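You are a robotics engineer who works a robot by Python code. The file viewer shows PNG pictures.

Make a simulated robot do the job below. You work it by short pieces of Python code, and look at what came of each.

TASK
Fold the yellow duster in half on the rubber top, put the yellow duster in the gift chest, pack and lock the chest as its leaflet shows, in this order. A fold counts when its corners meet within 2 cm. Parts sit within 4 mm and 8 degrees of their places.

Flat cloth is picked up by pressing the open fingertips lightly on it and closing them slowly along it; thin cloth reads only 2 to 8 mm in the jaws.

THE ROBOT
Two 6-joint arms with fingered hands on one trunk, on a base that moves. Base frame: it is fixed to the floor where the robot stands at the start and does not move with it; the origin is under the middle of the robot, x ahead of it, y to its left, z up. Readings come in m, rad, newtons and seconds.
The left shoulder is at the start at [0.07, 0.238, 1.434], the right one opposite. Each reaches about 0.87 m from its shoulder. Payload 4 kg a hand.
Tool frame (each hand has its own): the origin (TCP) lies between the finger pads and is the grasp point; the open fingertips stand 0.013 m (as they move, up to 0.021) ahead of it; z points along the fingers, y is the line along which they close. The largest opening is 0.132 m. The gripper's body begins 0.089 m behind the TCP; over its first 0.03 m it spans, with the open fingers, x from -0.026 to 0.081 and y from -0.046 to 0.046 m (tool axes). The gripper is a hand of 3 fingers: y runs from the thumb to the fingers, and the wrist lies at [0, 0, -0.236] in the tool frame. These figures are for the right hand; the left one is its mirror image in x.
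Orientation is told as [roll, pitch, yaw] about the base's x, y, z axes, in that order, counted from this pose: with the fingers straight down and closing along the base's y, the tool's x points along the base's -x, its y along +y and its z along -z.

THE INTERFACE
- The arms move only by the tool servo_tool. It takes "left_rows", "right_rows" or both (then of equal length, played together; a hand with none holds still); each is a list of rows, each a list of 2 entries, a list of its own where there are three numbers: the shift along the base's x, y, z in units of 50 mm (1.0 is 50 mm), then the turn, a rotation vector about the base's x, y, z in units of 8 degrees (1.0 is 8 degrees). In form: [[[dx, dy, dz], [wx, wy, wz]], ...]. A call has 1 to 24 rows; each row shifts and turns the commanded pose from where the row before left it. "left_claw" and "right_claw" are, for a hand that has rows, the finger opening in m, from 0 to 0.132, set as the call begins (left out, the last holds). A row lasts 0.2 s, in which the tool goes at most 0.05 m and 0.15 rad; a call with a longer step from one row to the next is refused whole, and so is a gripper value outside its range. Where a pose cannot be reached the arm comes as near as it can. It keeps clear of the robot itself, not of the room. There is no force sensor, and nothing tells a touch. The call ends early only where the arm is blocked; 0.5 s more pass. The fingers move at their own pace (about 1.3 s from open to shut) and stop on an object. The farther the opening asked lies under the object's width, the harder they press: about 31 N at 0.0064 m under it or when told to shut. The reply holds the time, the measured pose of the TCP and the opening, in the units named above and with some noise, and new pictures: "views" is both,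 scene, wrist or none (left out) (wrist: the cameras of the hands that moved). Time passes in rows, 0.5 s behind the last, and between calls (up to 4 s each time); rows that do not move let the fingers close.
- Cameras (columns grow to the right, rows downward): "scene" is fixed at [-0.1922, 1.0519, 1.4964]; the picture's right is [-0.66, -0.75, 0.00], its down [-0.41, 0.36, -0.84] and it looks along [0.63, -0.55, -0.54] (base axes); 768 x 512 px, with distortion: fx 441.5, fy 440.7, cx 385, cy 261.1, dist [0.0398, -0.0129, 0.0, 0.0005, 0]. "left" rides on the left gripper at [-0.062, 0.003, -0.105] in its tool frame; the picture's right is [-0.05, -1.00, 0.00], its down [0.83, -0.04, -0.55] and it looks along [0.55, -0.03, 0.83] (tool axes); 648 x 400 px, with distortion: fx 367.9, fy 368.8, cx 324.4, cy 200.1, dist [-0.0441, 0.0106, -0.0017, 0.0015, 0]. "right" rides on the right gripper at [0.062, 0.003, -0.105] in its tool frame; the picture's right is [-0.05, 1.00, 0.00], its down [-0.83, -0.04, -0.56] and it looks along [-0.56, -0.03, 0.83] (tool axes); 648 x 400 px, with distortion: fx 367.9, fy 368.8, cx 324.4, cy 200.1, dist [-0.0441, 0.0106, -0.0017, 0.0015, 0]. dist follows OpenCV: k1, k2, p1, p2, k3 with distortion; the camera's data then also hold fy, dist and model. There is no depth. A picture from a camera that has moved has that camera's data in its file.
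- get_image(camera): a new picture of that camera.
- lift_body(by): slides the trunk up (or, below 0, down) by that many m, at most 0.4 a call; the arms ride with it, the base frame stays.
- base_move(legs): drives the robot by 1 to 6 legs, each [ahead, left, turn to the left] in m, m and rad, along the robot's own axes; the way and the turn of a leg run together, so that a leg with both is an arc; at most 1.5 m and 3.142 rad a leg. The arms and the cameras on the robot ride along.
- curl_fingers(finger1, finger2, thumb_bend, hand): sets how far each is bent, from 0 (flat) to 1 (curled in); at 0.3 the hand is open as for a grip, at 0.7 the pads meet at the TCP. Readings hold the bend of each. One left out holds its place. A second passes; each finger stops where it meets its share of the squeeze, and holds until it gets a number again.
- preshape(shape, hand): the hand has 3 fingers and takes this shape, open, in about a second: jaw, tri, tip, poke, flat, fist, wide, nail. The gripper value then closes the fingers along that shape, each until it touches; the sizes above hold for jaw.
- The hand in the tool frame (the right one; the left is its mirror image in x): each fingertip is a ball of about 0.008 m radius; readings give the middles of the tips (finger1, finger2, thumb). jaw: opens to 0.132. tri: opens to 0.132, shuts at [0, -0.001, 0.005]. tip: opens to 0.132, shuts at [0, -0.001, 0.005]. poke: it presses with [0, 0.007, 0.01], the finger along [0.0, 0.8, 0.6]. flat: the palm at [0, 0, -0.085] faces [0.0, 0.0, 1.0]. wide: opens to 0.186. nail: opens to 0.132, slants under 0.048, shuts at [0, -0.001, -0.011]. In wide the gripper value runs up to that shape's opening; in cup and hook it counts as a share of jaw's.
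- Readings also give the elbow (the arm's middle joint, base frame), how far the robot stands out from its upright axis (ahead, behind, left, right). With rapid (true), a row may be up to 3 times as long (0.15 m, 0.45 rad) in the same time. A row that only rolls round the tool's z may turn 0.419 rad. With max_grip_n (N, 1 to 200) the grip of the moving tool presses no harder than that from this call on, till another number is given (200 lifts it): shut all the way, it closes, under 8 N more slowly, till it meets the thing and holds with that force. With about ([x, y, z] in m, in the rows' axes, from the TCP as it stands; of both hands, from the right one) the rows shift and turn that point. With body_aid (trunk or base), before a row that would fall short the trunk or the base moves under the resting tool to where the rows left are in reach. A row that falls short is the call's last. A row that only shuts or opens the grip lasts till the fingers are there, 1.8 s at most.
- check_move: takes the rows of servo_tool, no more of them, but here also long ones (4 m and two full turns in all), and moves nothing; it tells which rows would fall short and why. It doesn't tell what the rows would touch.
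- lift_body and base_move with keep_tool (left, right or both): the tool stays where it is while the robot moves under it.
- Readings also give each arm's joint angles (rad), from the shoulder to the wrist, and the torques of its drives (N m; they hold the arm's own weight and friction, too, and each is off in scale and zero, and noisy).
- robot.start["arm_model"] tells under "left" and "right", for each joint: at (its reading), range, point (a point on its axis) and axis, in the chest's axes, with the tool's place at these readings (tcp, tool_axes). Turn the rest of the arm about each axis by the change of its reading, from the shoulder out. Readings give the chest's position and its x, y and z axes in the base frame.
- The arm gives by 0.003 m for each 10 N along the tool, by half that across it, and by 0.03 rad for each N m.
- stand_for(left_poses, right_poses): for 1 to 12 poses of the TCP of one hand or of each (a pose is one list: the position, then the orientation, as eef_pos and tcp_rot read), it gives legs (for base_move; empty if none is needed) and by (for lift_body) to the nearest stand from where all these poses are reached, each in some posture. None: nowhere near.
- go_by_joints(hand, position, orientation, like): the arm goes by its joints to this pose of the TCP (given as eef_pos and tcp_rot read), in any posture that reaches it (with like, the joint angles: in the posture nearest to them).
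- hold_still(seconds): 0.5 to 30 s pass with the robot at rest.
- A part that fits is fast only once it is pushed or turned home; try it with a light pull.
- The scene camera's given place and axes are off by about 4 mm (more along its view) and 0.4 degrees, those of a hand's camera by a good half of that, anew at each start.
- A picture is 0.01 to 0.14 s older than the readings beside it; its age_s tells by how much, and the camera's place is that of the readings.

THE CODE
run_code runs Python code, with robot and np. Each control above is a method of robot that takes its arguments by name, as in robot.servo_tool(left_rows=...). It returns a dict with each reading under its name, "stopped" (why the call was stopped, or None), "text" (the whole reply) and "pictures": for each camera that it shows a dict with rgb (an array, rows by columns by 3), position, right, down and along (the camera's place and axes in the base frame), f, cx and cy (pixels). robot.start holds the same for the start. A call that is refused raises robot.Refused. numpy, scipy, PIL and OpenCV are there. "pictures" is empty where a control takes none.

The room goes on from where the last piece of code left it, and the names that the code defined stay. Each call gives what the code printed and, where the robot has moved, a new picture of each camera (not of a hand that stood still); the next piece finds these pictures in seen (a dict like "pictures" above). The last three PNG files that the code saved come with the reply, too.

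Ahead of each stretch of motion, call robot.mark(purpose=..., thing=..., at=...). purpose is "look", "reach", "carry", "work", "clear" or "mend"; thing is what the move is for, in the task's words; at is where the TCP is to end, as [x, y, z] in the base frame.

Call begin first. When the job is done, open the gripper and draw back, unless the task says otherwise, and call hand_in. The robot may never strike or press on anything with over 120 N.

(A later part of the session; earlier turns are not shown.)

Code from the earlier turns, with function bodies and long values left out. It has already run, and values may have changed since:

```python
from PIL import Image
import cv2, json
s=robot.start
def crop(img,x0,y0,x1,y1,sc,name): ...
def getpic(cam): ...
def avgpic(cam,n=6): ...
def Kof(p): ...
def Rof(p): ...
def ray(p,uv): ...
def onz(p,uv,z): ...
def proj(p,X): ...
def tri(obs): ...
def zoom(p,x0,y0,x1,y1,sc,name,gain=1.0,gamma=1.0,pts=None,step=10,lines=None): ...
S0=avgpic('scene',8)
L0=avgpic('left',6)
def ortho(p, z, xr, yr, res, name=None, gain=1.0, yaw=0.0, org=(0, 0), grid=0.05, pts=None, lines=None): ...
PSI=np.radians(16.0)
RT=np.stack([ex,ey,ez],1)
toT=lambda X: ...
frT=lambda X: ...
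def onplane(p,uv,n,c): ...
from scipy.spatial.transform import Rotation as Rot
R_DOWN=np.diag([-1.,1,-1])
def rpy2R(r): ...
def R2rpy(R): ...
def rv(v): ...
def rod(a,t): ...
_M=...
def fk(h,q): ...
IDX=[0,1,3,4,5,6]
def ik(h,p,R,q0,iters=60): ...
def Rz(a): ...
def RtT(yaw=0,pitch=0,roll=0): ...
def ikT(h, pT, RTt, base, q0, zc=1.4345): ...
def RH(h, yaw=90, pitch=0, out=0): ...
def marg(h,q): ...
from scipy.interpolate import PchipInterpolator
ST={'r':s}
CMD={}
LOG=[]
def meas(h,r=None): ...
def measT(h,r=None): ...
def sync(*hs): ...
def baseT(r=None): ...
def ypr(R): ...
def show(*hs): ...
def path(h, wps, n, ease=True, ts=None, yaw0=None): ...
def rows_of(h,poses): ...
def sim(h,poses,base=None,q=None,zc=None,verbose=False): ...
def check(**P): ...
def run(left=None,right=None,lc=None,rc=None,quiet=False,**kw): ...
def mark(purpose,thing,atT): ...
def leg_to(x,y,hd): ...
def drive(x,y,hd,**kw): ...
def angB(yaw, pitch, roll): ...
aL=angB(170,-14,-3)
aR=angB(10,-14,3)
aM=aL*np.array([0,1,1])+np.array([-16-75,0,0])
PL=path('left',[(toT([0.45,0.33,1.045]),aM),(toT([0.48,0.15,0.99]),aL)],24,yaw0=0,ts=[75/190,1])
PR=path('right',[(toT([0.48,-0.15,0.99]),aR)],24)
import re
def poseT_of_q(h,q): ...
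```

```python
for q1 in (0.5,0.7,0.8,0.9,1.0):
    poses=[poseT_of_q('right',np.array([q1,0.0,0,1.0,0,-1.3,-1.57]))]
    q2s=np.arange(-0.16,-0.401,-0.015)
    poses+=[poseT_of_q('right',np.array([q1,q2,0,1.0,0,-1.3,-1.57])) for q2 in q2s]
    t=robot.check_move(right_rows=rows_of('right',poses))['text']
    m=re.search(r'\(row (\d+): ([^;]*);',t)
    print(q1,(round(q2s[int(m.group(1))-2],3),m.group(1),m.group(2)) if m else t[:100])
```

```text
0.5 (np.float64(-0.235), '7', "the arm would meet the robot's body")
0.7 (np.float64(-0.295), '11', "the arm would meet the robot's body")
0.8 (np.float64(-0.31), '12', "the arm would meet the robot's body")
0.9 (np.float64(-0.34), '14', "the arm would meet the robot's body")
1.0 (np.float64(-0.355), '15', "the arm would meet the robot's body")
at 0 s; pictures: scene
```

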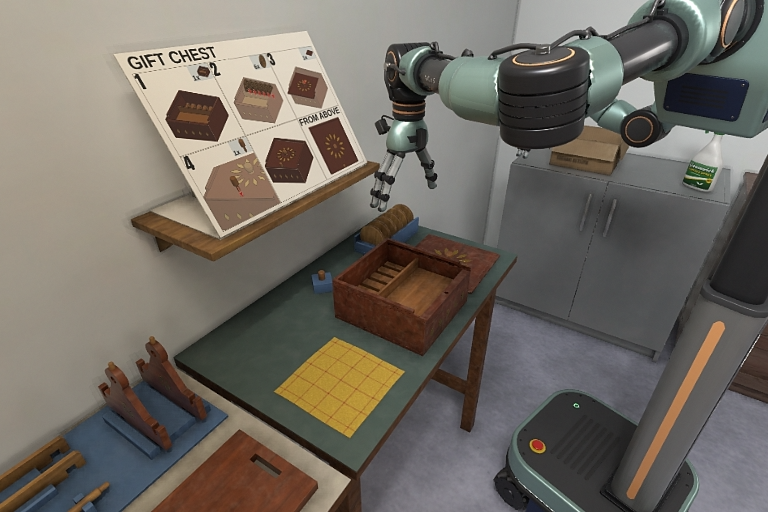

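```python
def q2min(q1): return np.interp(q1,[0.25,0.4,0.5,0.6,0.7,0.8,0.9,1.0,1.2],[-0.162,-0.185,-0.22,-0.245,-0.28,-0.297,-0.325,-0.342,-0.38])
def marg(h,q):
    m=_M[h];d=np.minimum(q-m['rng'][:,0],m['rng'][:,1]-q);d[3]=min(d[3],q[3]-0.5);d[1]=min(d[1],2*(q[1]-q2min(q[0])));return d[IDX].min()
res=[]
qs=np.array([0.8,-0.2,0,1.0,-0.2,-1.5,-2.7])
for pe,oe in ((0,15),(-10,20),(-10,28),(-20,28)):
 for xb in (-0.09,-0.07,-0.05,-0.03,-0.01,0.01):
  for zc in (1.16,1.2,1.24,1.28,1.32,1.36):
    ms=[];Q=[]
    for (x,z,yaw,pit,o2,hw) in [(0.592,0.812,80,0,0,.072),(0.56,0.87,77,0,oe*.4,.072),(0.50,0.89,72,pe*.4,oe*.8,.072),(0.435,0.825,68,pe,oe,.072)]:
        q,e,mg,pts=ikT('right',(x,0.585-hw,z),RH('right',yaw,pit,o2),(xb,0.585,0),qs,zc)
        ms.append(marg('right',q)-10*e);Q.append(np.round(q[IDX],2))
    res.append((round(min(ms),3),pe,oe,xb,zc,np.round(ms,2),Q[0],Q[-1]))
for pe,oe in ((0,15),(-10,20),(-10,28),(-20,28)):
    for r in sorted([r for r in res if r[1:3]==(pe,oe)],key=lambda r:-r[0])[:3]: print(*r)
```

```text
-0.24 0 15 -0.09 1.2 [-0.23  0.15 -0.16 -0.24] [ 1.12 -0.26  0.4  -0.11 -1.53 -2.72] [ 0.45 -0.3   1.58 -0.01 -2.01 -2.63]
-0.261 0 15 -0.01 1.36 [-0.25 -0.1  -0.26 -0.26] [ 0.91 -0.26  0.25 -0.17 -1.18 -2.69] [ 0.09 -0.29  1.55 -0.03 -1.64 -2.73]
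-0.262 0 15 -0.05 1.32 [-0.26  0.05 -0.13 -0.24] [ 0.92 -0.25  0.4  -0.16 -1.33 -2.71] [ 0.23 -0.28  1.51 -0.01 -1.73 -2.7 ]
-0.234 -10 20 -0.09 1.2 [-0.23  0.16 -0.02 -0.23] [ 1.12 -0.26  0.4  -0.11 -1.53 -2.72] [ 0.32 -0.29  1.75  0.07 -1.89 -2.69]
-0.235 -10 20 -0.03 1.32 [-0.17 -0.02 -0.2  -0.23] [ 0.94 -0.26  0.33 -0.16 -1.29 -2.71] [ 0.03 -0.28  1.73  0.07 -1.6  -2.79]
-0.254 -10 20 -0.01 1.36 [-0.25 -0.07 -0.22 -0.21] [ 0.91 -0.26  0.25 -0.17 -1.18 -2.69] [-0.03 -0.27  1.68  0.09 -1.48 -2.82]
-0.071 -10 28 -0.05 1.24 [ 0.09  0.08  0.   -0.07] [ 0.94 -0.28  0.59 -0.16 -1.55 -2.74] [ 0.15 -0.2   1.82  0.3  -1.79 -2.69]
-0.077 -10 28 -0.03 1.28 [ 0.05  0.01 -0.08 -0.06] [ 0.83 -0.28  0.66 -0.19 -1.51 -2.74] [ 0.06 -0.19  1.81  0.3  -1.69 -2.74]
-0.098 -10 28 -0.07 1.2 [-0.05  0.12 -0.1  -0.07] [ 1.08 -0.27  0.45 -0.13 -1.55 -2.73] [ 0.25 -0.2   1.82  0.31 -1.88 -2.64]
-0.12 -20 28 -0.03 1.28 [ 0.05  0.01 -0.12 -0.11] [ 0.83 -0.28  0.66 -0.19 -1.51 -2.74] [-0.06 -0.22  1.9   0.29 -1.53 -2.86]
-0.126 -20 28 -0.05 1.24 [ 0.09  0.08 -0.06 -0.13] [ 0.94 -0.28  0.59 -0.16 -1.55 -2.74] [ 0.03 -0.23  1.93  0.27 -1.64 -2.81]
-0.132 -20 28 -0.07 1.2 [-0.05  0.12  0.01 -0.13] [ 1.08 -0.27  0.45 -0.13 -1.55 -2.73] [ 0.14 -0.23  1.94  0.27 -1.74 -2.76]
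at 0 s; pictures: none, as the robot has not moved
```

```python
def search(W,xbs,zcs,top=4):
    res=[]
    for xb in xbs:
      for zc in zcs:
        ms=[];Q=[]
        for (x,z,yaw,pit,o2,hw) in W:
            q,e,mg,pts=ikT('right',(x,0.585-hw,z),RH('right',yaw,pit,o2),(xb,0.585,0),qs,zc)
            ms.append(marg('right',q)-10*e);Q.append(np.round(q[IDX],2))
        res.append((round(min(ms),3),round(xb,3),round(zc,3),np.round(ms,2),Q[0],Q[1]))
    for r in sorted(res,key=lambda r:-r[0])[:top]: print(*r)
for W in ([(0.524,0.81,85,0,0,.068),(0.45,0.915,82,-3,18,.068),(0.49,0.85,83,0,10,.068),(0.535,0.82,85,0,2,.068)],
          [(0.524,0.81,85,0,0,.068),(0.45,0.915,82,-3,12,.068),(0.49,0.85,83,0,8,.068),(0.535,0.82,85,0,2,.068)],
          [(0.52,0.81,85,0,3,.055),(0.50,1.02,82,-12,22,.055),(0.47,0.90,83,-3,16,.055),(0.535,0.83,85,-5,7,.055)]):
    print(W);search(W,np.arange(-0.16,-0.05,0.015),np.arange(1.2,1.38,0.02))
```

```text
[(0.524, 0.81, 85, 0, 0, 0.068), (0.45, 0.915, 82, -3, 18, 0.068), (0.49, 0.85, 83, 0, 10, 0.068), (0.535, 0.82, 85, 0, 2, 0.068)]
-0.097 -0.1 1.28 [ 0.05 -0.1  -0.01  0.04] [ 0.86 -0.29  0.61 -0.19 -1.49 -2.82] [ 0.5  -0.27  1.54  0.08 -1.96 -2.86]
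-0.114 -0.115 1.26 [-0.   -0.04  0.05 -0.11] [ 0.95 -0.28  0.5  -0.16 -1.47 -2.81] [ 0.57 -0.26  1.49  0.1  -1.98 -2.84]
-0.114 -0.1 1.26 [ 0.03 -0.11 -0.02  0.1 ] [ 0.84 -0.29  0.7  -0.2  -1.56 -2.83] [ 0.52 -0.27  1.57  0.07 -2.01 -2.85]
-0.128 -0.115 1.24 [ 0.09 -0.13  0.04  0.03] [ 0.92 -0.29  0.61 -0.17 -1.56 -2.82] [ 0.59 -0.26  1.52  0.1  -2.01 -2.82]
[(0.524, 0.81, 85, 0, 0, 0.068), (0.45, 0.915, 82, -3, 12, 0.068), (0.49, 0.85, 83, 0, 8, 0.068), (0.535, 0.82, 85, 0, 2, 0.068)]
-0.158 -0.115 1.26 [-0.   -0.16  0.02 -0.11] [ 0.95 -0.28  0.5  -0.16 -1.47 -2.81] [ 0.58 -0.32  1.48 -0.07 -1.99 -2.87]
-0.219 -0.1 1.3 [-0.03 -0.22 -0.03 -0.13] [ 0.9  -0.28  0.47 -0.17 -1.39 -2.8 ] [ 0.48 -0.32  1.49 -0.09 -1.92 -2.9 ]
-0.221 -0.1 1.28 [ 0.05 -0.22 -0.04  0.04] [ 0.86 -0.29  0.61 -0.19 -1.49 -2.82] [ 0.51 -0.33  1.52 -0.1  -1.97 -2.9 ]
-0.243 -0.1 1.34 [-0.21 -0.21  0.   -0.24] [ 0.87 -0.26  0.41 -0.18 -1.29 -2.79] [ 0.45 -0.3   1.42 -0.08 -1.81 -2.9 ]
[(0.52, 0.81, 85, 0, 3, 0.055), (0.5, 1.02, 82, -12, 22, 0.055), (0.47, 0.9, 83, -3, 16, 0.055), (0.535, 0.83, 85, -5, 7, 0.055)]
-0.058 -0.115 1.26 [ 0.06  0.01 -0.06  0.08] [ 0.92 -0.28  0.56 -0.12 -1.49 -2.82] [ 0.76 -0.25  1.49  0.19 -2.   -2.79]
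-0.09 -0.115 1.28 [-0.09  0.05 -0.06  0.09] [ 0.96 -0.27  0.41 -0.11 -1.38 -2.81] [ 0.73 -0.25  1.48  0.18 -1.96 -2.81]
-0.091 -0.13 1.24 [-0.09  0.01  0.02  0.13] [ 1.03 -0.27  0.41 -0.09 -1.45 -2.81] [ 0.84 -0.23  1.41  0.21 -2.   -2.77]
-0.101 -0.13 1.22 [ 0.04 -0.1   0.02  0.12] [ 1.   -0.28  0.54 -0.1  -1.55 -2.81] [ 0.88 -0.23  1.41  0.22 -2.01 -2.75]
at 0 s; pictures: none, as the robot has not moved
```

```python
for W in ([(0.524,0.81,85,0,0,.068),(0.46,0.915,85,-3,24,.068),(0.50,0.85,85,0,12,.068),(0.535,0.82,85,0,4,.068)],
          [(0.52,0.81,85,0,3,.055),(0.50,1.02,82,-14,26,.055),(0.47,0.90,83,-3,23,.055),(0.535,0.83,85,-5,7,.055)]):
    print(W);search(W,np.arange(-0.13,-0.09,0.008),np.arange(1.23,1.30,0.01),3)
aL=angB(170,-18,-8);aL[0]-=360 if aL[0]>0 else 0
aR=angB(10,-18,8)
aM=aL*np.array([0,0.8,0.5])+np.array([-16-70,0,0])
PL=path('left',[(toT([0.50,0.34,1.145]),aM),(toT([0.58,0.14,1.16]),aL)],24,yaw0=0,ts=[70/190,1],ease=False)
PR=path('right',[(toT([0.565,-0.2,1.075]),(aR+[-16,0,0])/2+[0,-4,0]),(toT([0.58,-0.14,1.16]),aR)],24,ts=[.5,1])
qa=sim('left',PL);qb=sim('right',PR)
check(left=PL,right=PR)
```

```text
[(0.524, 0.81, 85, 0, 0, 0.068), (0.46, 0.915, 85, -3, 24, 0.068), (0.5, 0.85, 85, 0, 12, 0.068), (0.535, 0.82, 85, 0, 4, 0.068)]
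0.05 -0.106 1.26 [0.06 0.05 0.08 0.1 ] [ 0.88 -0.29  0.63 -0.18 -1.53 -2.82] [ 0.56 -0.19  1.49  0.27 -1.96 -2.86]
0.042 -0.098 1.28 [0.04 0.05 0.05 0.1 ] [ 0.84 -0.29  0.63 -0.19 -1.5  -2.82] [ 0.51 -0.2   1.51  0.26 -1.92 -2.87]
0.042 -0.098 1.29 [0.06 0.05 0.06 0.04] [ 0.86 -0.28  0.58 -0.19 -1.46 -2.82] [ 0.5  -0.19  1.49  0.26 -1.9  -2.88]
[(0.52, 0.81, 85, 0, 3, 0.055), (0.5, 1.02, 82, -14, 26, 0.055), (0.47, 0.9, 83, -3, 23, 0.055), (0.535, 0.83, 85, -5, 7, 0.055)]
0.041 -0.114 1.26 [0.08 0.04 0.06 0.07] [ 0.91 -0.28  0.58 -0.12 -1.49 -2.82] [ 0.73 -0.22  1.53  0.28 -1.97 -2.79]
0.031 -0.106 1.28 [0.07 0.06 0.03 0.05] [ 0.87 -0.28  0.57 -0.13 -1.46 -2.82] [ 0.67 -0.22  1.56  0.27 -1.94 -2.81]
0.03 -0.106 1.27 [0.05 0.04 0.03 0.04] [ 0.86 -0.29  0.63 -0.14 -1.5  -2.83] [ 0.69 -0.22  1.57  0.27 -1.97 -2.8 ]
left model: margin (0.0, 7) err 0.0408 q end [ 0.55 -0.23  1.78 -0.09 -2.01 -1.73]
right model: margin (0.0, 21) err 0.0062 q end [ 0.55 -0.23  1.79 -0.09 -2.01 -1.73]
left max step 0.020122944335084745 0.14334837667891515
right max step 0.010814320579151084 0.02803653870233363
left hand would fall short: row 9, 10, 11, 13, 15, 17, 19, 21, 23 (row 9: joint 5 at its end (1 is at the shoulder); short by 0.009 m and 0.07 rad; no clear posture reaches the last pose from here; it does with the base -0.1 m ahead and 0.0 to the left; it does with the tool turned by [-0.209, -0.157, -0.052] rad about the base axes; with body_aid the robot looks for a place from which the rows are in reach)
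right hand would fall short: row 24 (row 24: joint 5 at its end (1 is at the shoulder); short by 0.005 m and 0.0 rad; no clear posture reaches the last pose from here; it does with the base -0.071 m ahead and 0.071 to the left; it does with the tool turned by [0.244, 0.052, 0.087] rad about the base axes; with body_aid the robot looks for a place from which the rows are in reach)
left fingertips at the last pose, as now bent (base frame): [[0.552, 0.068, 1.159], [0.574, 0.064, 1.167], [0.593, 0.212, 1.152]]
right fingertips at the last pose, as now bent (base frame): [[0.554, -0.069, 1.158], [0.576, -0.065, 1.166], [0.596, -0.213, 1.151]]
at 0 s; pictures: scene
```

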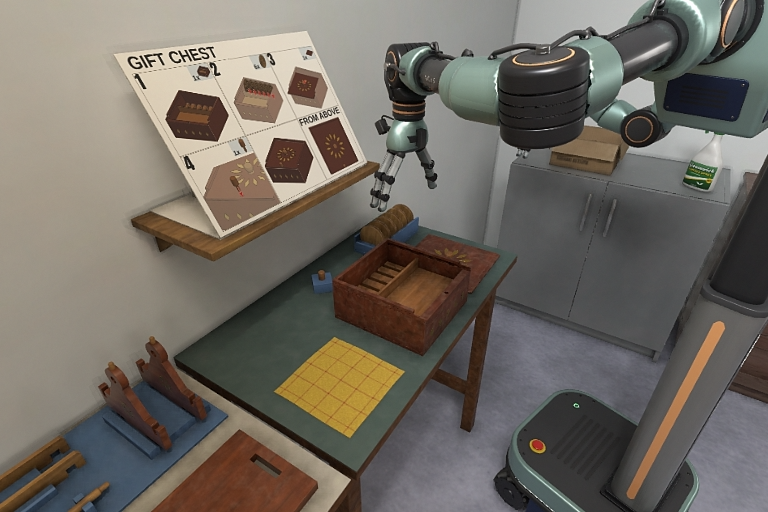

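```python
aL=angB(170,-20,-8);aL[0]-=360 if aL[0]>0 else 0
aR=angB(10,-20,8)
aM=aL*np.array([0,0.9,0.7])+np.array([-16-70,0,0])
PL=path('left',[(toT([0.51,0.34,1.115]),aM),(toT([0.60,0.14,1.13]),aL)],24,yaw0=0,ts=[70/190,1],ease=False)
PR=path('right',[(toT([0.57,-0.2,1.065]),(aR+[-16,0,0])/2+[0,-4,0]),(toT([0.60,-0.14,1.13]),aR)],24,ts=[.5,1])
qa=sim('left',PL);qb=sim('right',PR)
def okmove(**P):
    kw={h+'_rows':rows_of(h,P[h]) for h in P}
    t=robot.check_move(**kw)['text'];bad='fall short' in t and 'would fall short' in t
    if bad: print(t)
    return not bad
print(max(p[0] for p,R in PL))
if okmove(left=PL,right=PR):
    mark('reach','yellow duster',(0.524,0.585,0.81))
    r=run(left=PL,right=PR,lc=0.036,rc=0.036)
    print(r['text'])
```

```text
left model: margin (0.022, 23) err 0.0000 q end [ 0.52 -0.21  1.71 -0.07 -1.88 -1.73]
right model: margin (0.018, 0) err 0.0000 q end [ 0.52 -0.21  1.71 -0.07 -1.89 -1.73]
0.6153462473773712
t 5.9 stopped None base [ -0.0001  -0.0014 -15.9427] zc 1.4338
left T [ 0.6138 -0.0296  1.1315] err [-1.5  1.2  1.5] ypr [154.7 -17.  -13.2] gap 0.0374 q [ 0.517 -0.22   1.744 -0.08  -1.908 -1.733]
right T [ 0.536  -0.2996  1.1311] err [-2.2  0.3  1.1] ypr [ -5.4 -21.4   2.1] gap 0.0356 q [ 0.517 -0.22   1.74  -0.084 -1.901 -1.731]
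time_s: 5.9
left_eef_pos: [0.5982, 0.1407, 1.1315]
left_tcp_rot: [0.077, 0.366, 2.959]
left_finger_gap: 0.0374
left_shape: jaw
left_bend: [0.59, 0.59, 0.58]
left_fingertips: [[-0.0124, 0.0256, 0.0052], [0.0124, 0.0267, 0.005], [0.0006, -0.0268, 0.004]]
left_joint angles: [0.517, -0.22, 0.0, 1.744, -0.08, -1.908, -1.733]
left_joint torques: [13.44, -2.73, -0.22, 4.99, 0.24, 0.23, 0.04]
left_elbow: [0.251, 0.1696, 1.1759]
right_eef_pos: [0.5978, -0.1403, 1.1311]
right_tcp_rot: [0.073, -0.369, 0.179]
right_finger_gap: 0.0356
right_shape: jaw
right_bend: [0.59, 0.59, 0.59]
right_fingertips: [[0.0122, 0.0267, 0.005], [-0.0123, 0.0263, 0.0041], [0.0004, -0.0274, 0.0039]]
right_joint angles: [0.517, -0.22, 0.0, 1.74, -0.084, -1.901, -1.731]
right_joint torques: [12.16, -3.06, 0.04, 5.73, -0.03, 0.46, -0.24]
right_elbow: [0.2508, -0.1657, 1.1775]
left joints allow a turn about the tool's z of: [1.222, -4.712]
right joints allow a turn about the tool's z of: [4.712, -1.222]
trunk travel left (down, up): [-0.88, 0.06]
robot x, y, heading: [0.0003, -0.0014, 0.001]
stands out: [0.619, 0.235, 0.303, 0.303]
chest position: [0.004, -0.0004, 1.4338]
chest axes: [[1.0, 0.0, -0.0029], [0.0, 1.0, 0.0], [0.0029, 0.0, 1.0]]
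at 6 s; pictures: scene, right, left
```

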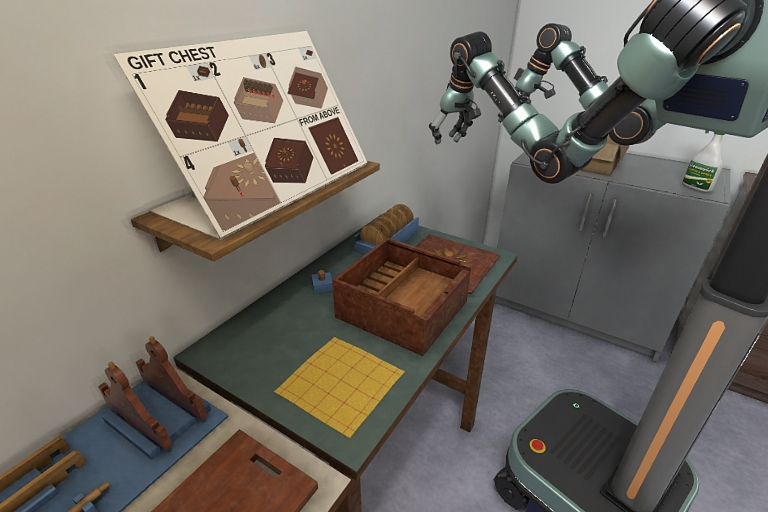

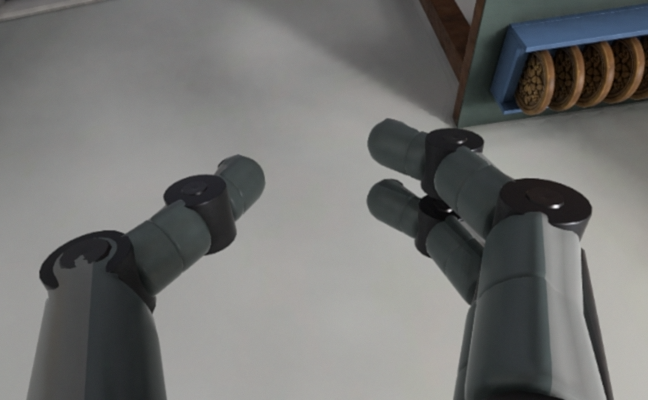

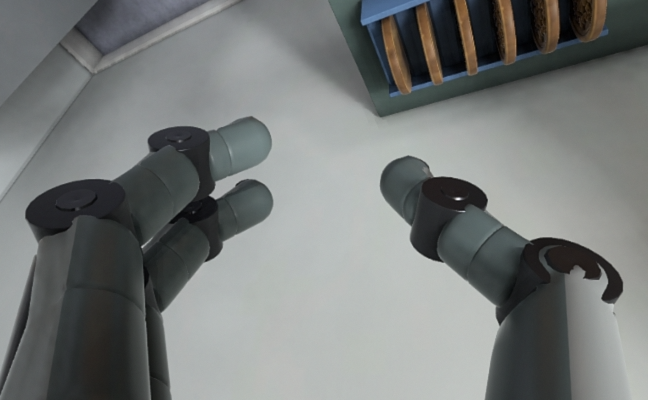

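```python
L1=avgpic('left',4);R1=avgpic('right',4);S1=avgpic('scene',6)
print('table back right corner',toT(tri([(L1,(379.5,116)),(R1,(457,126.5))])[0]),tri([(L1,(379.5,116)),(R1,(457,126.5))])[1])
zoom(L1,340,0,648,130,5,'a.png',gain=1.6,step=20)
zoom(R1,440,0,648,135,6,'b.png',gain=1.6,step=20)
mark('reach','yellow duster',(0.524,0.585,0.81))
drive(-0.104,0.585,0)
r=robot.lift_body(by=-0.165);ST['r']=r;sync();show()
```

```text
table back right corner [ 0.8751 -0.0984  0.7938] [array([ 0. , -0.1]), array([-0. ,  0.1])]
t 9.8 stopped None base [-0.1004  0.5939 -0.1291] zc 1.4338
left T [0.4961 0.7329 1.1323] err [0. 0. 0.] ypr [170.1 -19.8  -8.2] gap 0.0374 q [ 0.515 -0.222  1.744 -0.082 -1.908 -1.733]
right T [0.4971 0.454  1.1319] err [0. 0. 0.] ypr [ 10.2 -19.9   8.1] gap 0.0357 q [ 0.518 -0.218  1.737 -0.077 -1.902 -1.737]
t 12.4 stopped None base [-0.1004  0.594  -0.1291] zc 1.2693
left T [0.4967 0.7329 0.9666] err [0. 0. 0.] ypr [170.1 -20.   -8.1] gap 0.0374 q [ 0.515 -0.222  1.742 -0.082 -1.904 -1.733]
right T [0.4982 0.4529 0.9669] err [0. 0. 0.] ypr [ 10.1 -19.9   8.1] gap 0.0357 q [ 0.518 -0.218  1.735 -0.079 -1.901 -1.737]
at 12 s; pictures: scene, right, left, a.png, b.png
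```

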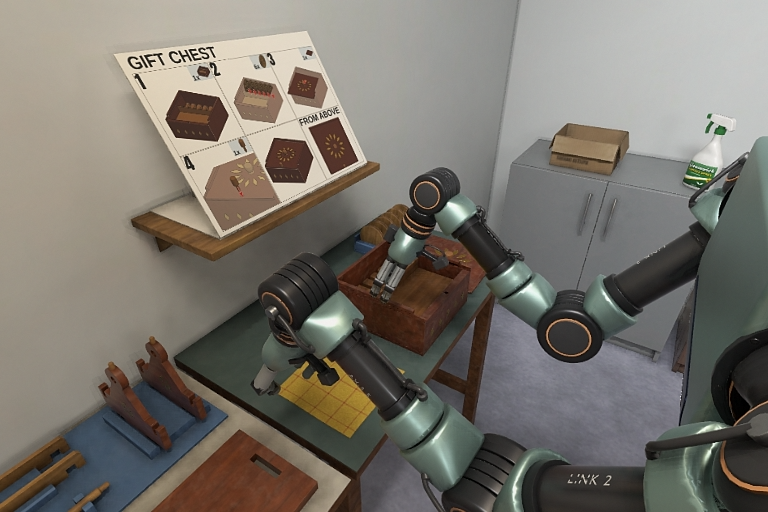

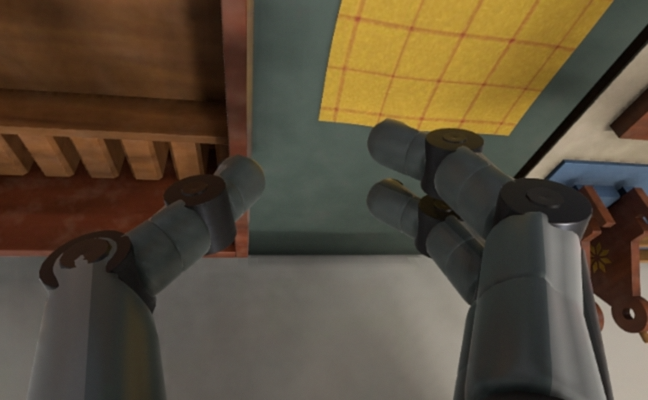

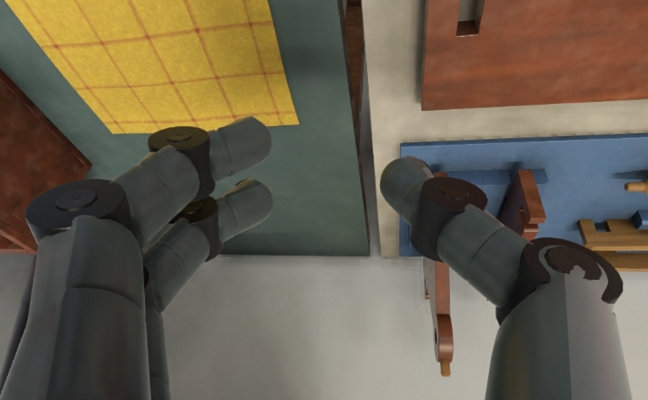

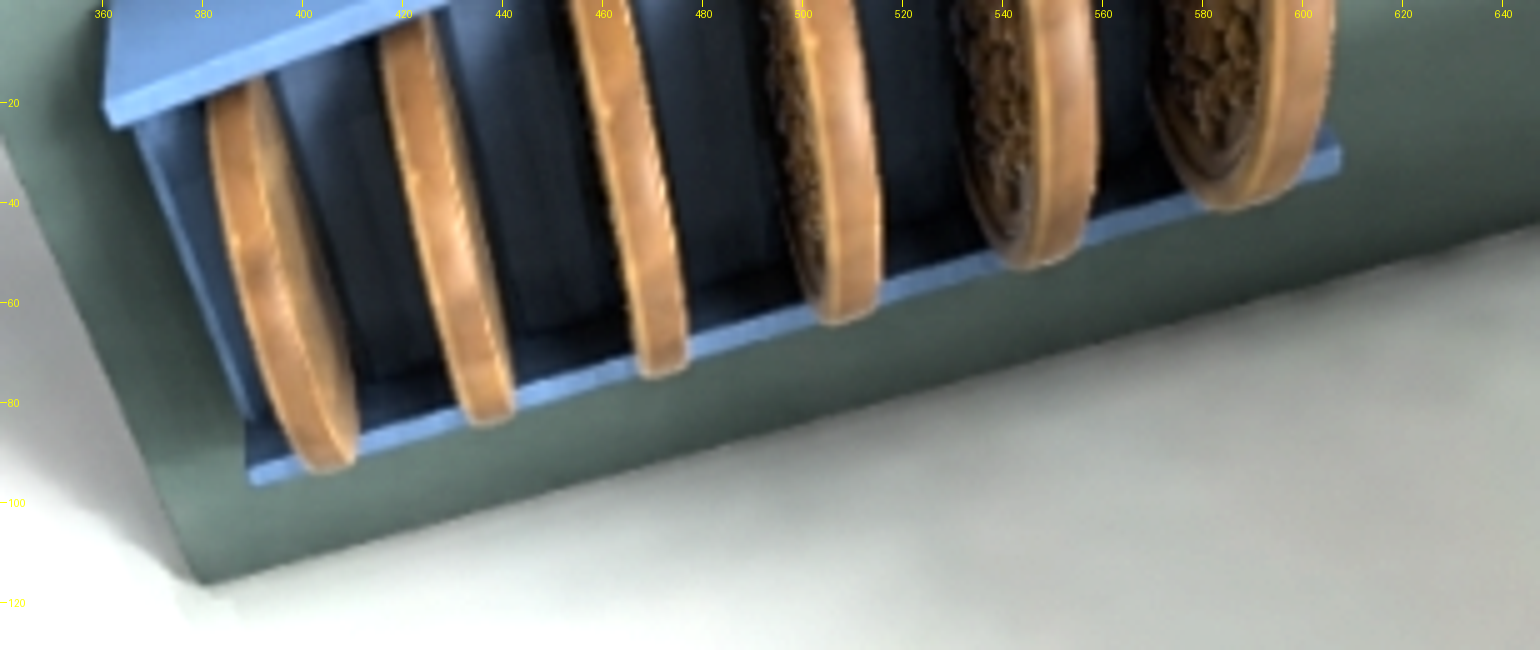

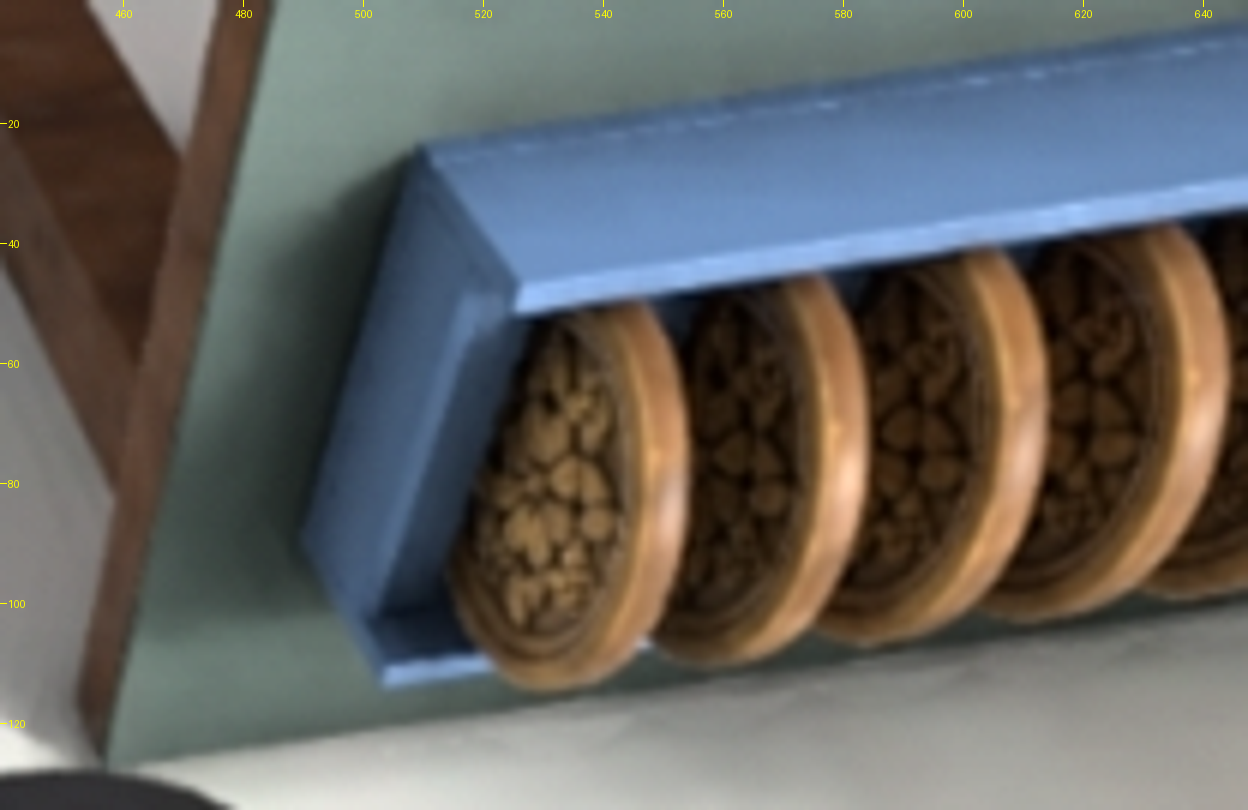

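```python
L2=avgpic('left',5);R2=avgpic('right',5)
def orthoT(p,z,xr,yr,res,name=None,**k): return ortho(p,z,xr,yr,res,name,yaw=PSI,**k)
xr=(0.42,0.64);yr=(0.47,0.70);res=0.0004
ims=[orthoT(p,0.796,xr,yr,res) for p in (L2,R2,S0)]
Image.fromarray(np.hstack(ims)).save('a.png')
def gridpts(p,z=0.796,cx=0.524,cy=0.585):
    img=orthoT(p,z,xr,yr,res).astype(float)
    yel=(img[...,0]>img[...,2]*1.8+15)
    red=img[...,0]/(img[...,1]+1)
    red=cv2.GaussianBlur(red,(0,0),1.5)-cv2.GaussianBlur(np.where(yel,red,np.median(red[yel])),(0,0),12)
    out={}
    for i in range(-2,3):
        for j in range(-2,3):
            r0=int((xr[1]-(cx+i*0.0415))/res);c0=int((yr[1]-(cy+j*0.0415))/res);w=22
            if r0-w<0 or c0-w<0: continue
            if not yel[r0-w:r0+w+1,c0-w:c0+w+1].all(): continue
            sub=red[r0-w:r0+w+1,c0-w:c0+w+1]
            def pk(v):
                k=np.argmax(v);lo=max(k-5,0);hi=min(k+6,len(v));ww=np.clip(v[lo:hi]-0.5*v[k],0,None);return (np.arange(lo,hi)*ww).sum()/ww.sum()
            rr=r0-w+pk(sub.mean(1));cc=c0-w+pk(sub.mean(0))
            out[(i,j)]=np.array([xr[1]-rr*res,yr[1]-cc*res,z])
    return out
G={n:gridpts(p) for n,p in (('L2',L2),('R2',R2),('S0',S0),('L0',L0))}
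PP={'L2':L2,'R2':R2,'S0':S0,'L0':L0}
for k in sorted(G['S0']):
    print(k,*[(n,np.round(G[n][k][:2],4)) for n in G if k in G[n]])
    if k in G['L2'] and k in G['R2']:
        X,e=tri([(PP[n],proj(PP[n],frT(G[n][k]))[0]) for n in ('L2','R2')]);print('     LR',toT(X),e)
```

```text
(-2, -2) ('S0', array([0.4444, 0.5053])) ('L0', array([0.4412, 0.5047]))
(-2, -1) ('S0', array([0.4458, 0.5452])) ('L0', array([0.4432, 0.5452]))
(-2, 0) ('S0', array([0.4452, 0.585 ])) ('L0', array([0.4429, 0.5855]))
(-2, 1) ('S0', array([0.4455, 0.6251]))
(-2, 2) ('S0', array([0.4461, 0.665 ]))
(-1, -2) ('S0', array([0.4844, 0.5043])) ('L0', array([0.4818, 0.5031]))
(-1, -1) ('S0', array([0.4859, 0.545 ])) ('L0', array([0.484, 0.544]))
(-1, 0) ('S0', array([0.486 , 0.5849])) ('L0', array([0.4841, 0.5845]))
(-1, 1) ('S0', array([0.4856, 0.6252]))
(-1, 2) ('S0', array([0.4861, 0.6652]))
(0, -2) ('L2', array([0.5246, 0.4938])) ('R2', array([0.5286, 0.4972])) ('S0', array([0.5244, 0.5024])) ('L0', array([0.5225, 0.501 ]))
     LR [0.5251 0.4962 0.799 ] [array([0.9, 2.4]), array([ 0.4, -2.8])]
(0, -1) ('L2', array([0.5268, 0.5351])) ('R2', array([0.5308, 0.5378])) ('S0', array([0.5266, 0.543 ])) ('L0', array([0.525 , 0.5418]))
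     LR [0.5276 0.5364 0.7983] [array([0.8, 2.4]), array([ 0.5, -2.7])]
(0, 0) ('L2', array([0.5267, 0.5765])) ('R2', array([0.5307, 0.5785])) ('S0', array([0.5266, 0.5832])) ('L0', array([0.5251, 0.5826]))
     LR [0.5279 0.5771 0.7975] [array([0.7, 2.5]), array([ 0.6, -2.6])]
(0, 1) ('L2', array([0.5263, 0.6181])) ('R2', array([0.5302, 0.6196])) ('S0', array([0.526 , 0.6239])) ('L0', array([0.5246, 0.6239]))
     LR [0.5278 0.6182 0.797 ] [array([0.6, 2.6]), array([ 0.7, -2.4])]
(0, 2) ('R2', array([0.5307, 0.6608])) ('S0', array([0.5264, 0.6642])) ('L0', array([0.5249, 0.6649]))
(1, -2) ('L2', array([0.5653, 0.4937])) ('R2', array([0.5688, 0.496 ])) ('S0', array([0.5642, 0.5015])) ('L0', array([0.5628, 0.5   ]))
     LR [0.5656 0.4952 0.7983] [array([0.5, 1.7]), array([ 0.2, -2. ])]
(1, -1) ('L2', array([0.5679, 0.5348])) ('R2', array([0.5715, 0.5367])) ('S0', array([0.5668, 0.5416])) ('L0', array([0.5655, 0.5407]))
     LR [0.5686 0.5356 0.7977] [array([0.4, 1.8]), array([ 0.3, -1.9])]
(1, 0) ('L2', array([0.5679, 0.5764])) ('R2', array([0.5716, 0.5773])) ('S0', array([0.5672, 0.582 ])) ('L0', array([0.5661, 0.5812]))
     LR [0.5692 0.5763 0.7967] [array([0.4, 1.9]), array([ 0.3, -1.9])]
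(1, 1) ('L2', array([0.5671, 0.6325])) ('R2', array([0.5707, 0.6185])) ('S0', array([0.5661, 0.6225])) ('L0', array([0.5653, 0.622 ]))
     LR [0.5765 0.6265 0.7847] [array([0.3, 1.9]), array([ 0.4, -1.8])]
(1, 2) ('S0', array([0.5662, 0.6627])) ('L0', array([0.5652, 0.6631]))
(2, -2) ('L2', array([0.6063, 0.4938])) ('R2', array([0.6094, 0.4974])) ('S0', array([0.6047, 0.5025]))
     LR [0.6052 0.4963 0.7991] [array([0.3, 1.3]), array([ 0.1, -1.4])]
(2, -1) ('L2', array([0.6092, 0.5349])) ('R2', array([0.612 , 0.5377])) ('S0', array([0.607, 0.543]))
     LR [0.6087 0.5364 0.7983] [array([0.2, 1.1]), array([ 0.1, -1.2])]
(2, 0) ('L2', array([0.6094, 0.5764])) ('R2', array([0.6127, 0.5778])) ('S0', array([0.6079, 0.5825]))
     LR [0.6102 0.5766 0.7971] [array([0.2, 1.4]), array([ 0.2, -1.4])]
(2, 1) ('R2', array([0.6117, 0.6187])) ('S0', array([0.6068, 0.6226]))
(2, 2) ('S0', array([0.6062, 0.6628])) ('L0', array([0.6055, 0.6633]))
at 12 s; pictures: a.png
```

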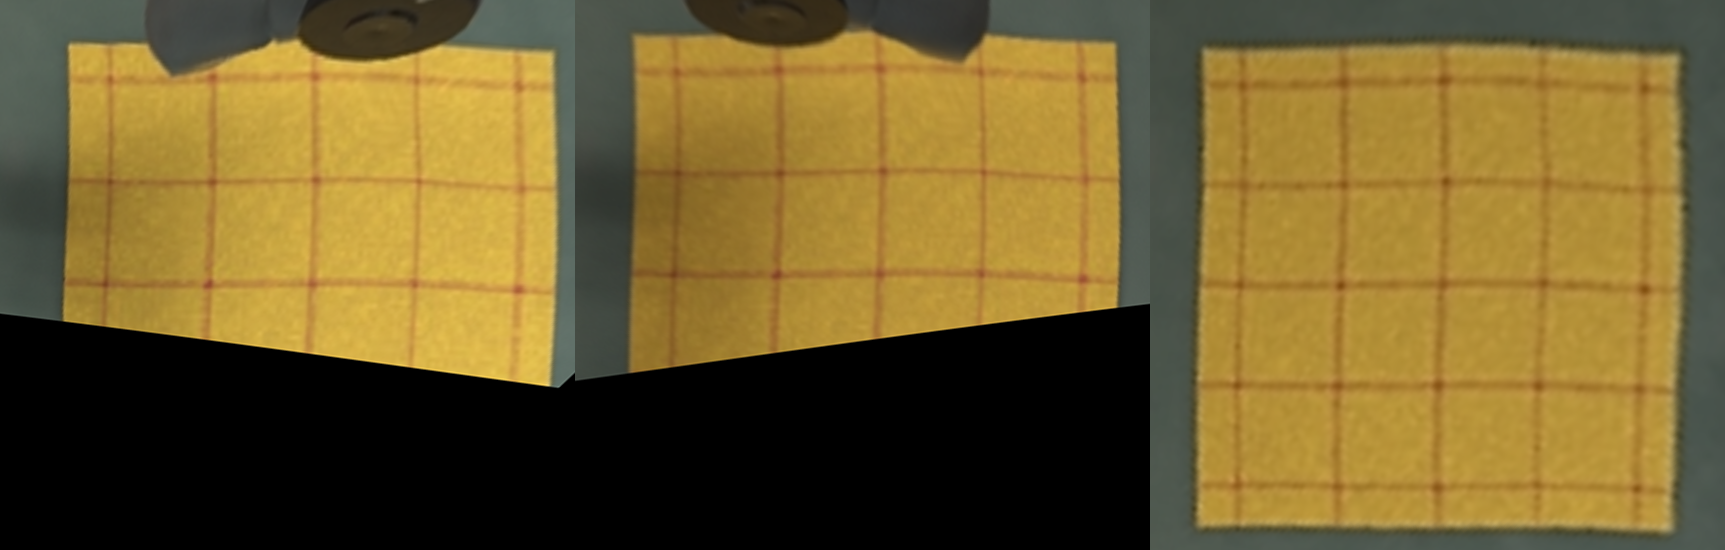

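```python
zoom(R2,0,0,300,280,4.5,'a.png',gain=2.2,step=20)
zoom(L2,0,40,140,280,4.5,'b.png',gain=2.2,step=20)
zoom(S0,325,230,475,325,9,'c.png',gain=2.0,step=10)
```

```text
at 12 s; pictures: a.png, b.png, c.png
```

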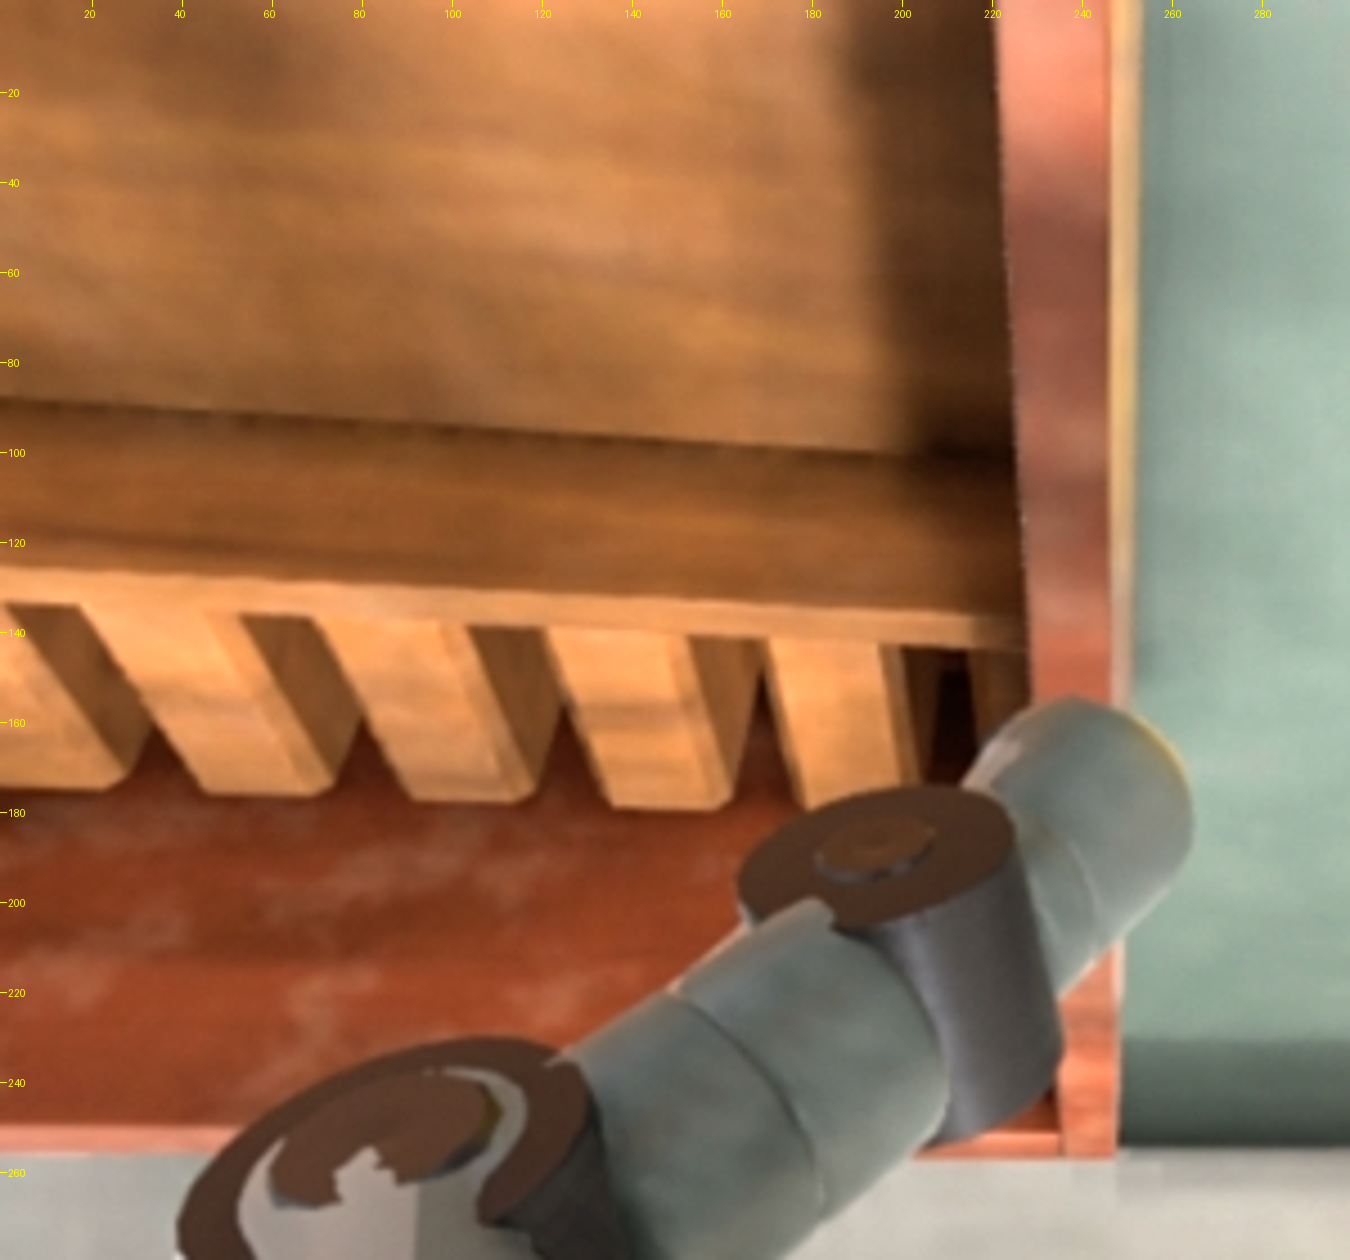

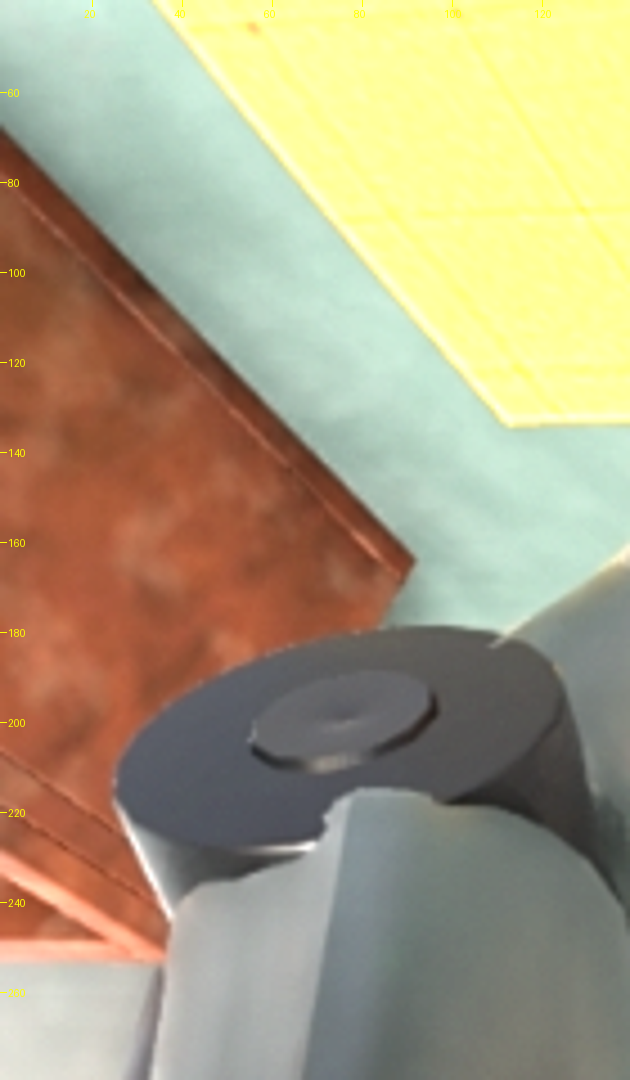

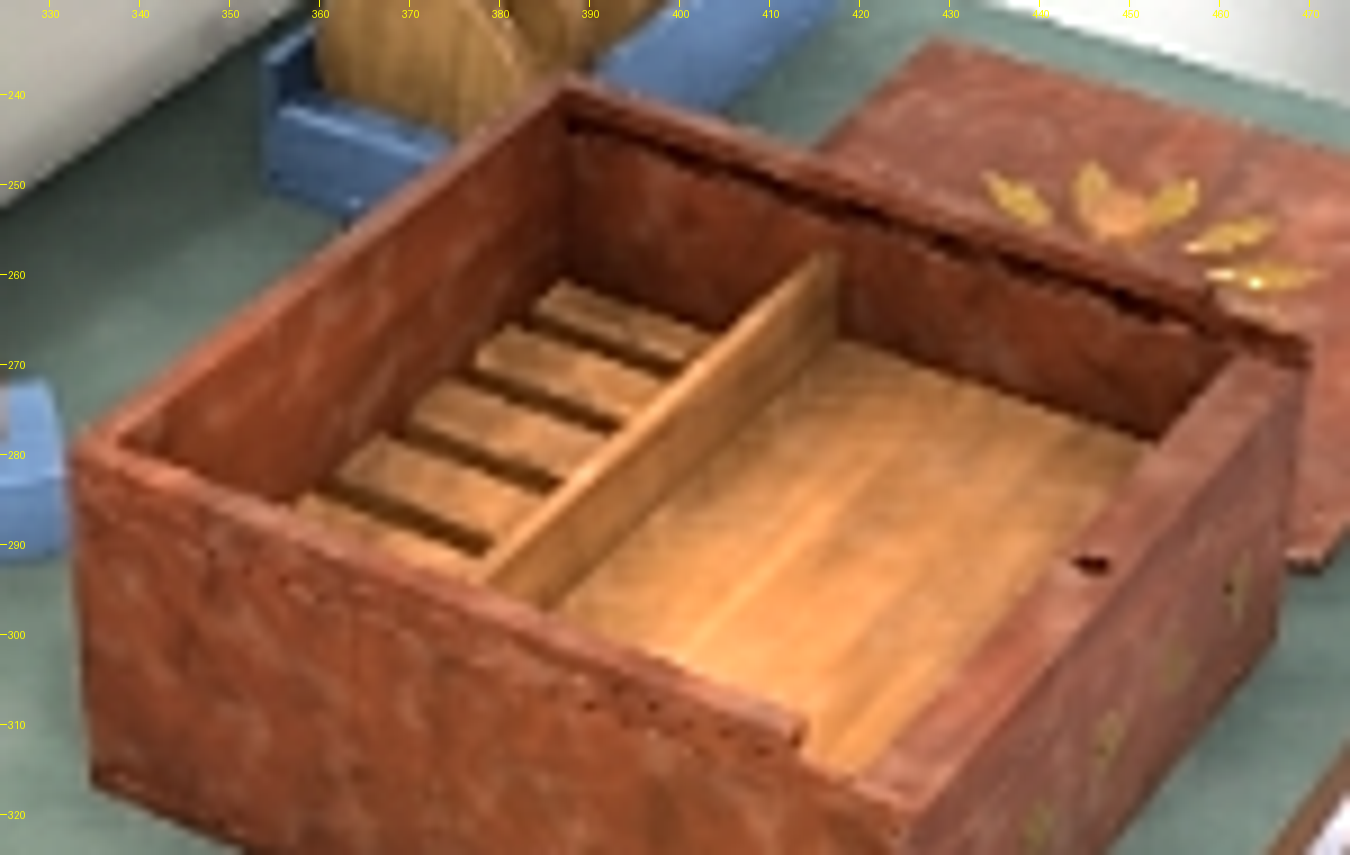

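```python
X,e=tri([(R2,(247.5,256.5)),(L2,(38,253)),(S0,(332.3,279.5))]);print('top BL',toT(X),e)
X,e=tri([(R2,(247.5,256.5)),(L2,(38,253))]);print('top BL (hands)',toT(X),e)
print('foot BL L2',toT(onz(L2,(91.7,164),0.796)),'wall R2',toT(onz(R2,(246.5,10),0.903)),toT(onz(R2,(253,10),0.796)),'inner',toT(onz(R2,(221,10),0.903)))
print('divider foot',toT(onz(R2,(100,94.5),0.803)),'top',[toT(onz(R2,(100,130),z)) for z in (0.84,0.85,0.86)])
def AH(h,yaw,pitch,out): return (yaw,pitch,out) if h=='right' else (180-yaw,pitch,-out)
YL,YR=0.648,0.521
PL=path('left',[((0.515,0.69,0.915),AH('left',50,-9,9)),((0.527,YL,0.845),AH('left',85,0,5))],12)
PR=path('right',[((0.515,0.50,0.935),AH('right',45,-10,9)),((0.527,YR,0.85),AH('right',85,0,3))],12)
sim('left',PL);sim('right',PR,verbose=True)
for p,R in PR: print(p,'cam low corner',p+R@np.array([0.081,0,-0.089]),'knuckle',p+R@np.array([0,-0.07,-0.04]))
check(left=PL,right=PR)
```

```text
top BL [0.6592 0.4277 0.9098] [array([ 2.3, -1.5]), array([ 3.9, -1. ]), array([ 1.2, -1.7])]
top BL (hands) [0.6575 0.426  0.9119] [array([ 0. , -0.1]), array([-0. ,  0.1])]
foot BL L2 [0.6625 0.4209 0.796 ] wall R2 [0.4758 0.4257 0.903 ] [0.5307 0.4259 0.796 ] inner [0.4768 0.4163 0.903 ]
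divider foot [0.6041 0.3118 0.803 ] top [array([0.6048, 0.3209, 0.84  ]), array([0.5949, 0.3264, 0.85  ]), array([0.5849, 0.3318, 0.86  ])]
left model: margin (0.008, 3) err 0.0000 q end [ 0.84 -0.29  0.78 -0.11 -1.62 -2.84]
0 [0.5004 0.4595 0.9652] [ 0.54 -0.22  1.68 -0.07 -1.9  -1.79] e0.000 wrist [0.425 0.425 1.187] elb [0.157 0.427 1.018]
1 [0.5041 0.4709 0.9607] [ 0.57 -0.24  1.62 -0.08 -1.9  -1.9 ] e0.000 wrist [0.437 0.435 1.184] elb [0.164 0.433 1.025]
2 [0.5077 0.4813 0.9545] [ 0.6  -0.25  1.55 -0.09 -1.89 -2.  ] e0.000 wrist [0.448 0.445 1.18 ] elb [0.169 0.437 1.031]
3 [0.5109 0.4903 0.9471] [ 0.62 -0.26  1.49 -0.09 -1.89 -2.11] e0.000 wrist [0.46  0.453 1.175] elb [0.175 0.44  1.036]
4 [0.5139 0.4975 0.9388] [ 0.65 -0.26  1.42 -0.08 -1.87 -2.21] e0.000 wrist [0.47  0.461 1.168] elb [0.18  0.441 1.042]
5 [0.5165 0.503  0.9295] [ 0.67 -0.27  1.35 -0.08 -1.86 -2.32] e0.000 wrist [0.48  0.466 1.16 ] elb [0.185 0.441 1.047]
6 [0.5189 0.5081 0.918 ] [ 0.69 -0.27  1.27 -0.08 -1.84 -2.43] e0.000 wrist [0.49  0.474 1.15 ] elb [0.19  0.442 1.052]
7 [0.5212 0.5127 0.9043] [ 0.72 -0.27  1.19 -0.09 -1.81 -2.54] e0.000 wrist [0.499 0.482 1.138] elb [0.195 0.443 1.058]
8 [0.5233 0.5165 0.8887] [ 0.75 -0.28  1.09 -0.11 -1.77 -2.64] e0.000 wrist [0.509 0.49  1.123] elb [0.201 0.444 1.064]
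9 [0.5252 0.5194 0.8715] [ 0.78 -0.28  0.98 -0.12 -1.73 -2.75] e0.000 wrist [0.517 0.499 1.107] elb [0.207 0.445 1.072]
10 [0.5265 0.5207 0.8567] [ 0.81 -0.28  0.87 -0.13 -1.68 -2.83] e0.000 wrist [0.524 0.506 1.093] elb [0.213 0.445 1.08 ]
11 [0.527 0.521 0.85 ] [ 0.83 -0.28  0.82 -0.14 -1.66 -2.86] e0.000 wrist [0.527 0.509 1.086] elb [0.217 0.445 1.084]
right model: margin (-0.012, 3) err 0.0000 q end [ 0.83 -0.28  0.82 -0.14 -1.66 -2.86]
[0.5004 0.4595 0.9652] cam low corner [0.3986 0.4272 1.0207] knuckle [0.5069 0.3865 0.9988]
[0.5041 0.4709 0.9607] cam low corner [0.4077 0.4288 1.019 ] knuckle [0.5197 0.4003 0.9963]
[0.5077 0.4813 0.9545] cam low corner [0.4177 0.43   1.0158] knuckle [0.5319 0.414  0.9918]
[0.5109 0.4903 0.9471] cam low corner [0.4285 0.4305 1.0112] knuckle [0.5434 0.4274 0.9857]
[0.5139 0.4975 0.9388] cam low corner [0.4398 0.4301 1.0055] knuckle [0.554  0.4399 0.9783]
[0.5165 0.503  0.9295] cam low corner [0.4518 0.4288 0.9987] knuckle [0.5636 0.4515 0.9697]
[0.5189 0.5081 0.918 ] cam low corner [0.4643 0.4287 0.99  ] knuckle [0.5723 0.4635 0.9588]
[0.5212 0.5127 0.9043] cam low corner [0.4773 0.4295 0.9793] knuckle [0.58   0.4759 0.9455]
[0.5233 0.5165 0.8887] cam low corner [0.4906 0.4311 0.9669] knuckle [0.5866 0.4883 0.9299]
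[0.5252 0.5194 0.8715] cam low corner [0.5042 0.4332 0.9528] knuckle [0.5921 0.5002 0.9122]
[0.5265 0.5207 0.8567] cam low corner [0.5152 0.435  0.9404] knuckle [0.5955 0.5091 0.8968]
[0.527 0.521 0.85 ] cam low corner [0.5199 0.4358 0.9347] knuckle [0.5967 0.5128 0.8896]
left max step 0.017460734826493452 0.12403950653261302
right max step 0.017562627693533426 0.12524093125788993
right hand would fall short: row 3, 4 (row 3: the arm would meet the robot's body; short by 0.009 m and 0.087 rad; another posture of the arm reaches the last pose; with body_aid the robot looks for a place from which the rows are in reach)
left fingertips at the last pose, as now bent (base frame): [[0.299, 0.769, 0.839], [0.307, 0.747, 0.841], [0.353, 0.777, 0.841]]
right fingertips at the last pose, as now bent (base frame): [[0.339, 0.63, 0.844], [0.335, 0.653, 0.845], [0.389, 0.652, 0.845]]
at 12 s; pictures: scene
```

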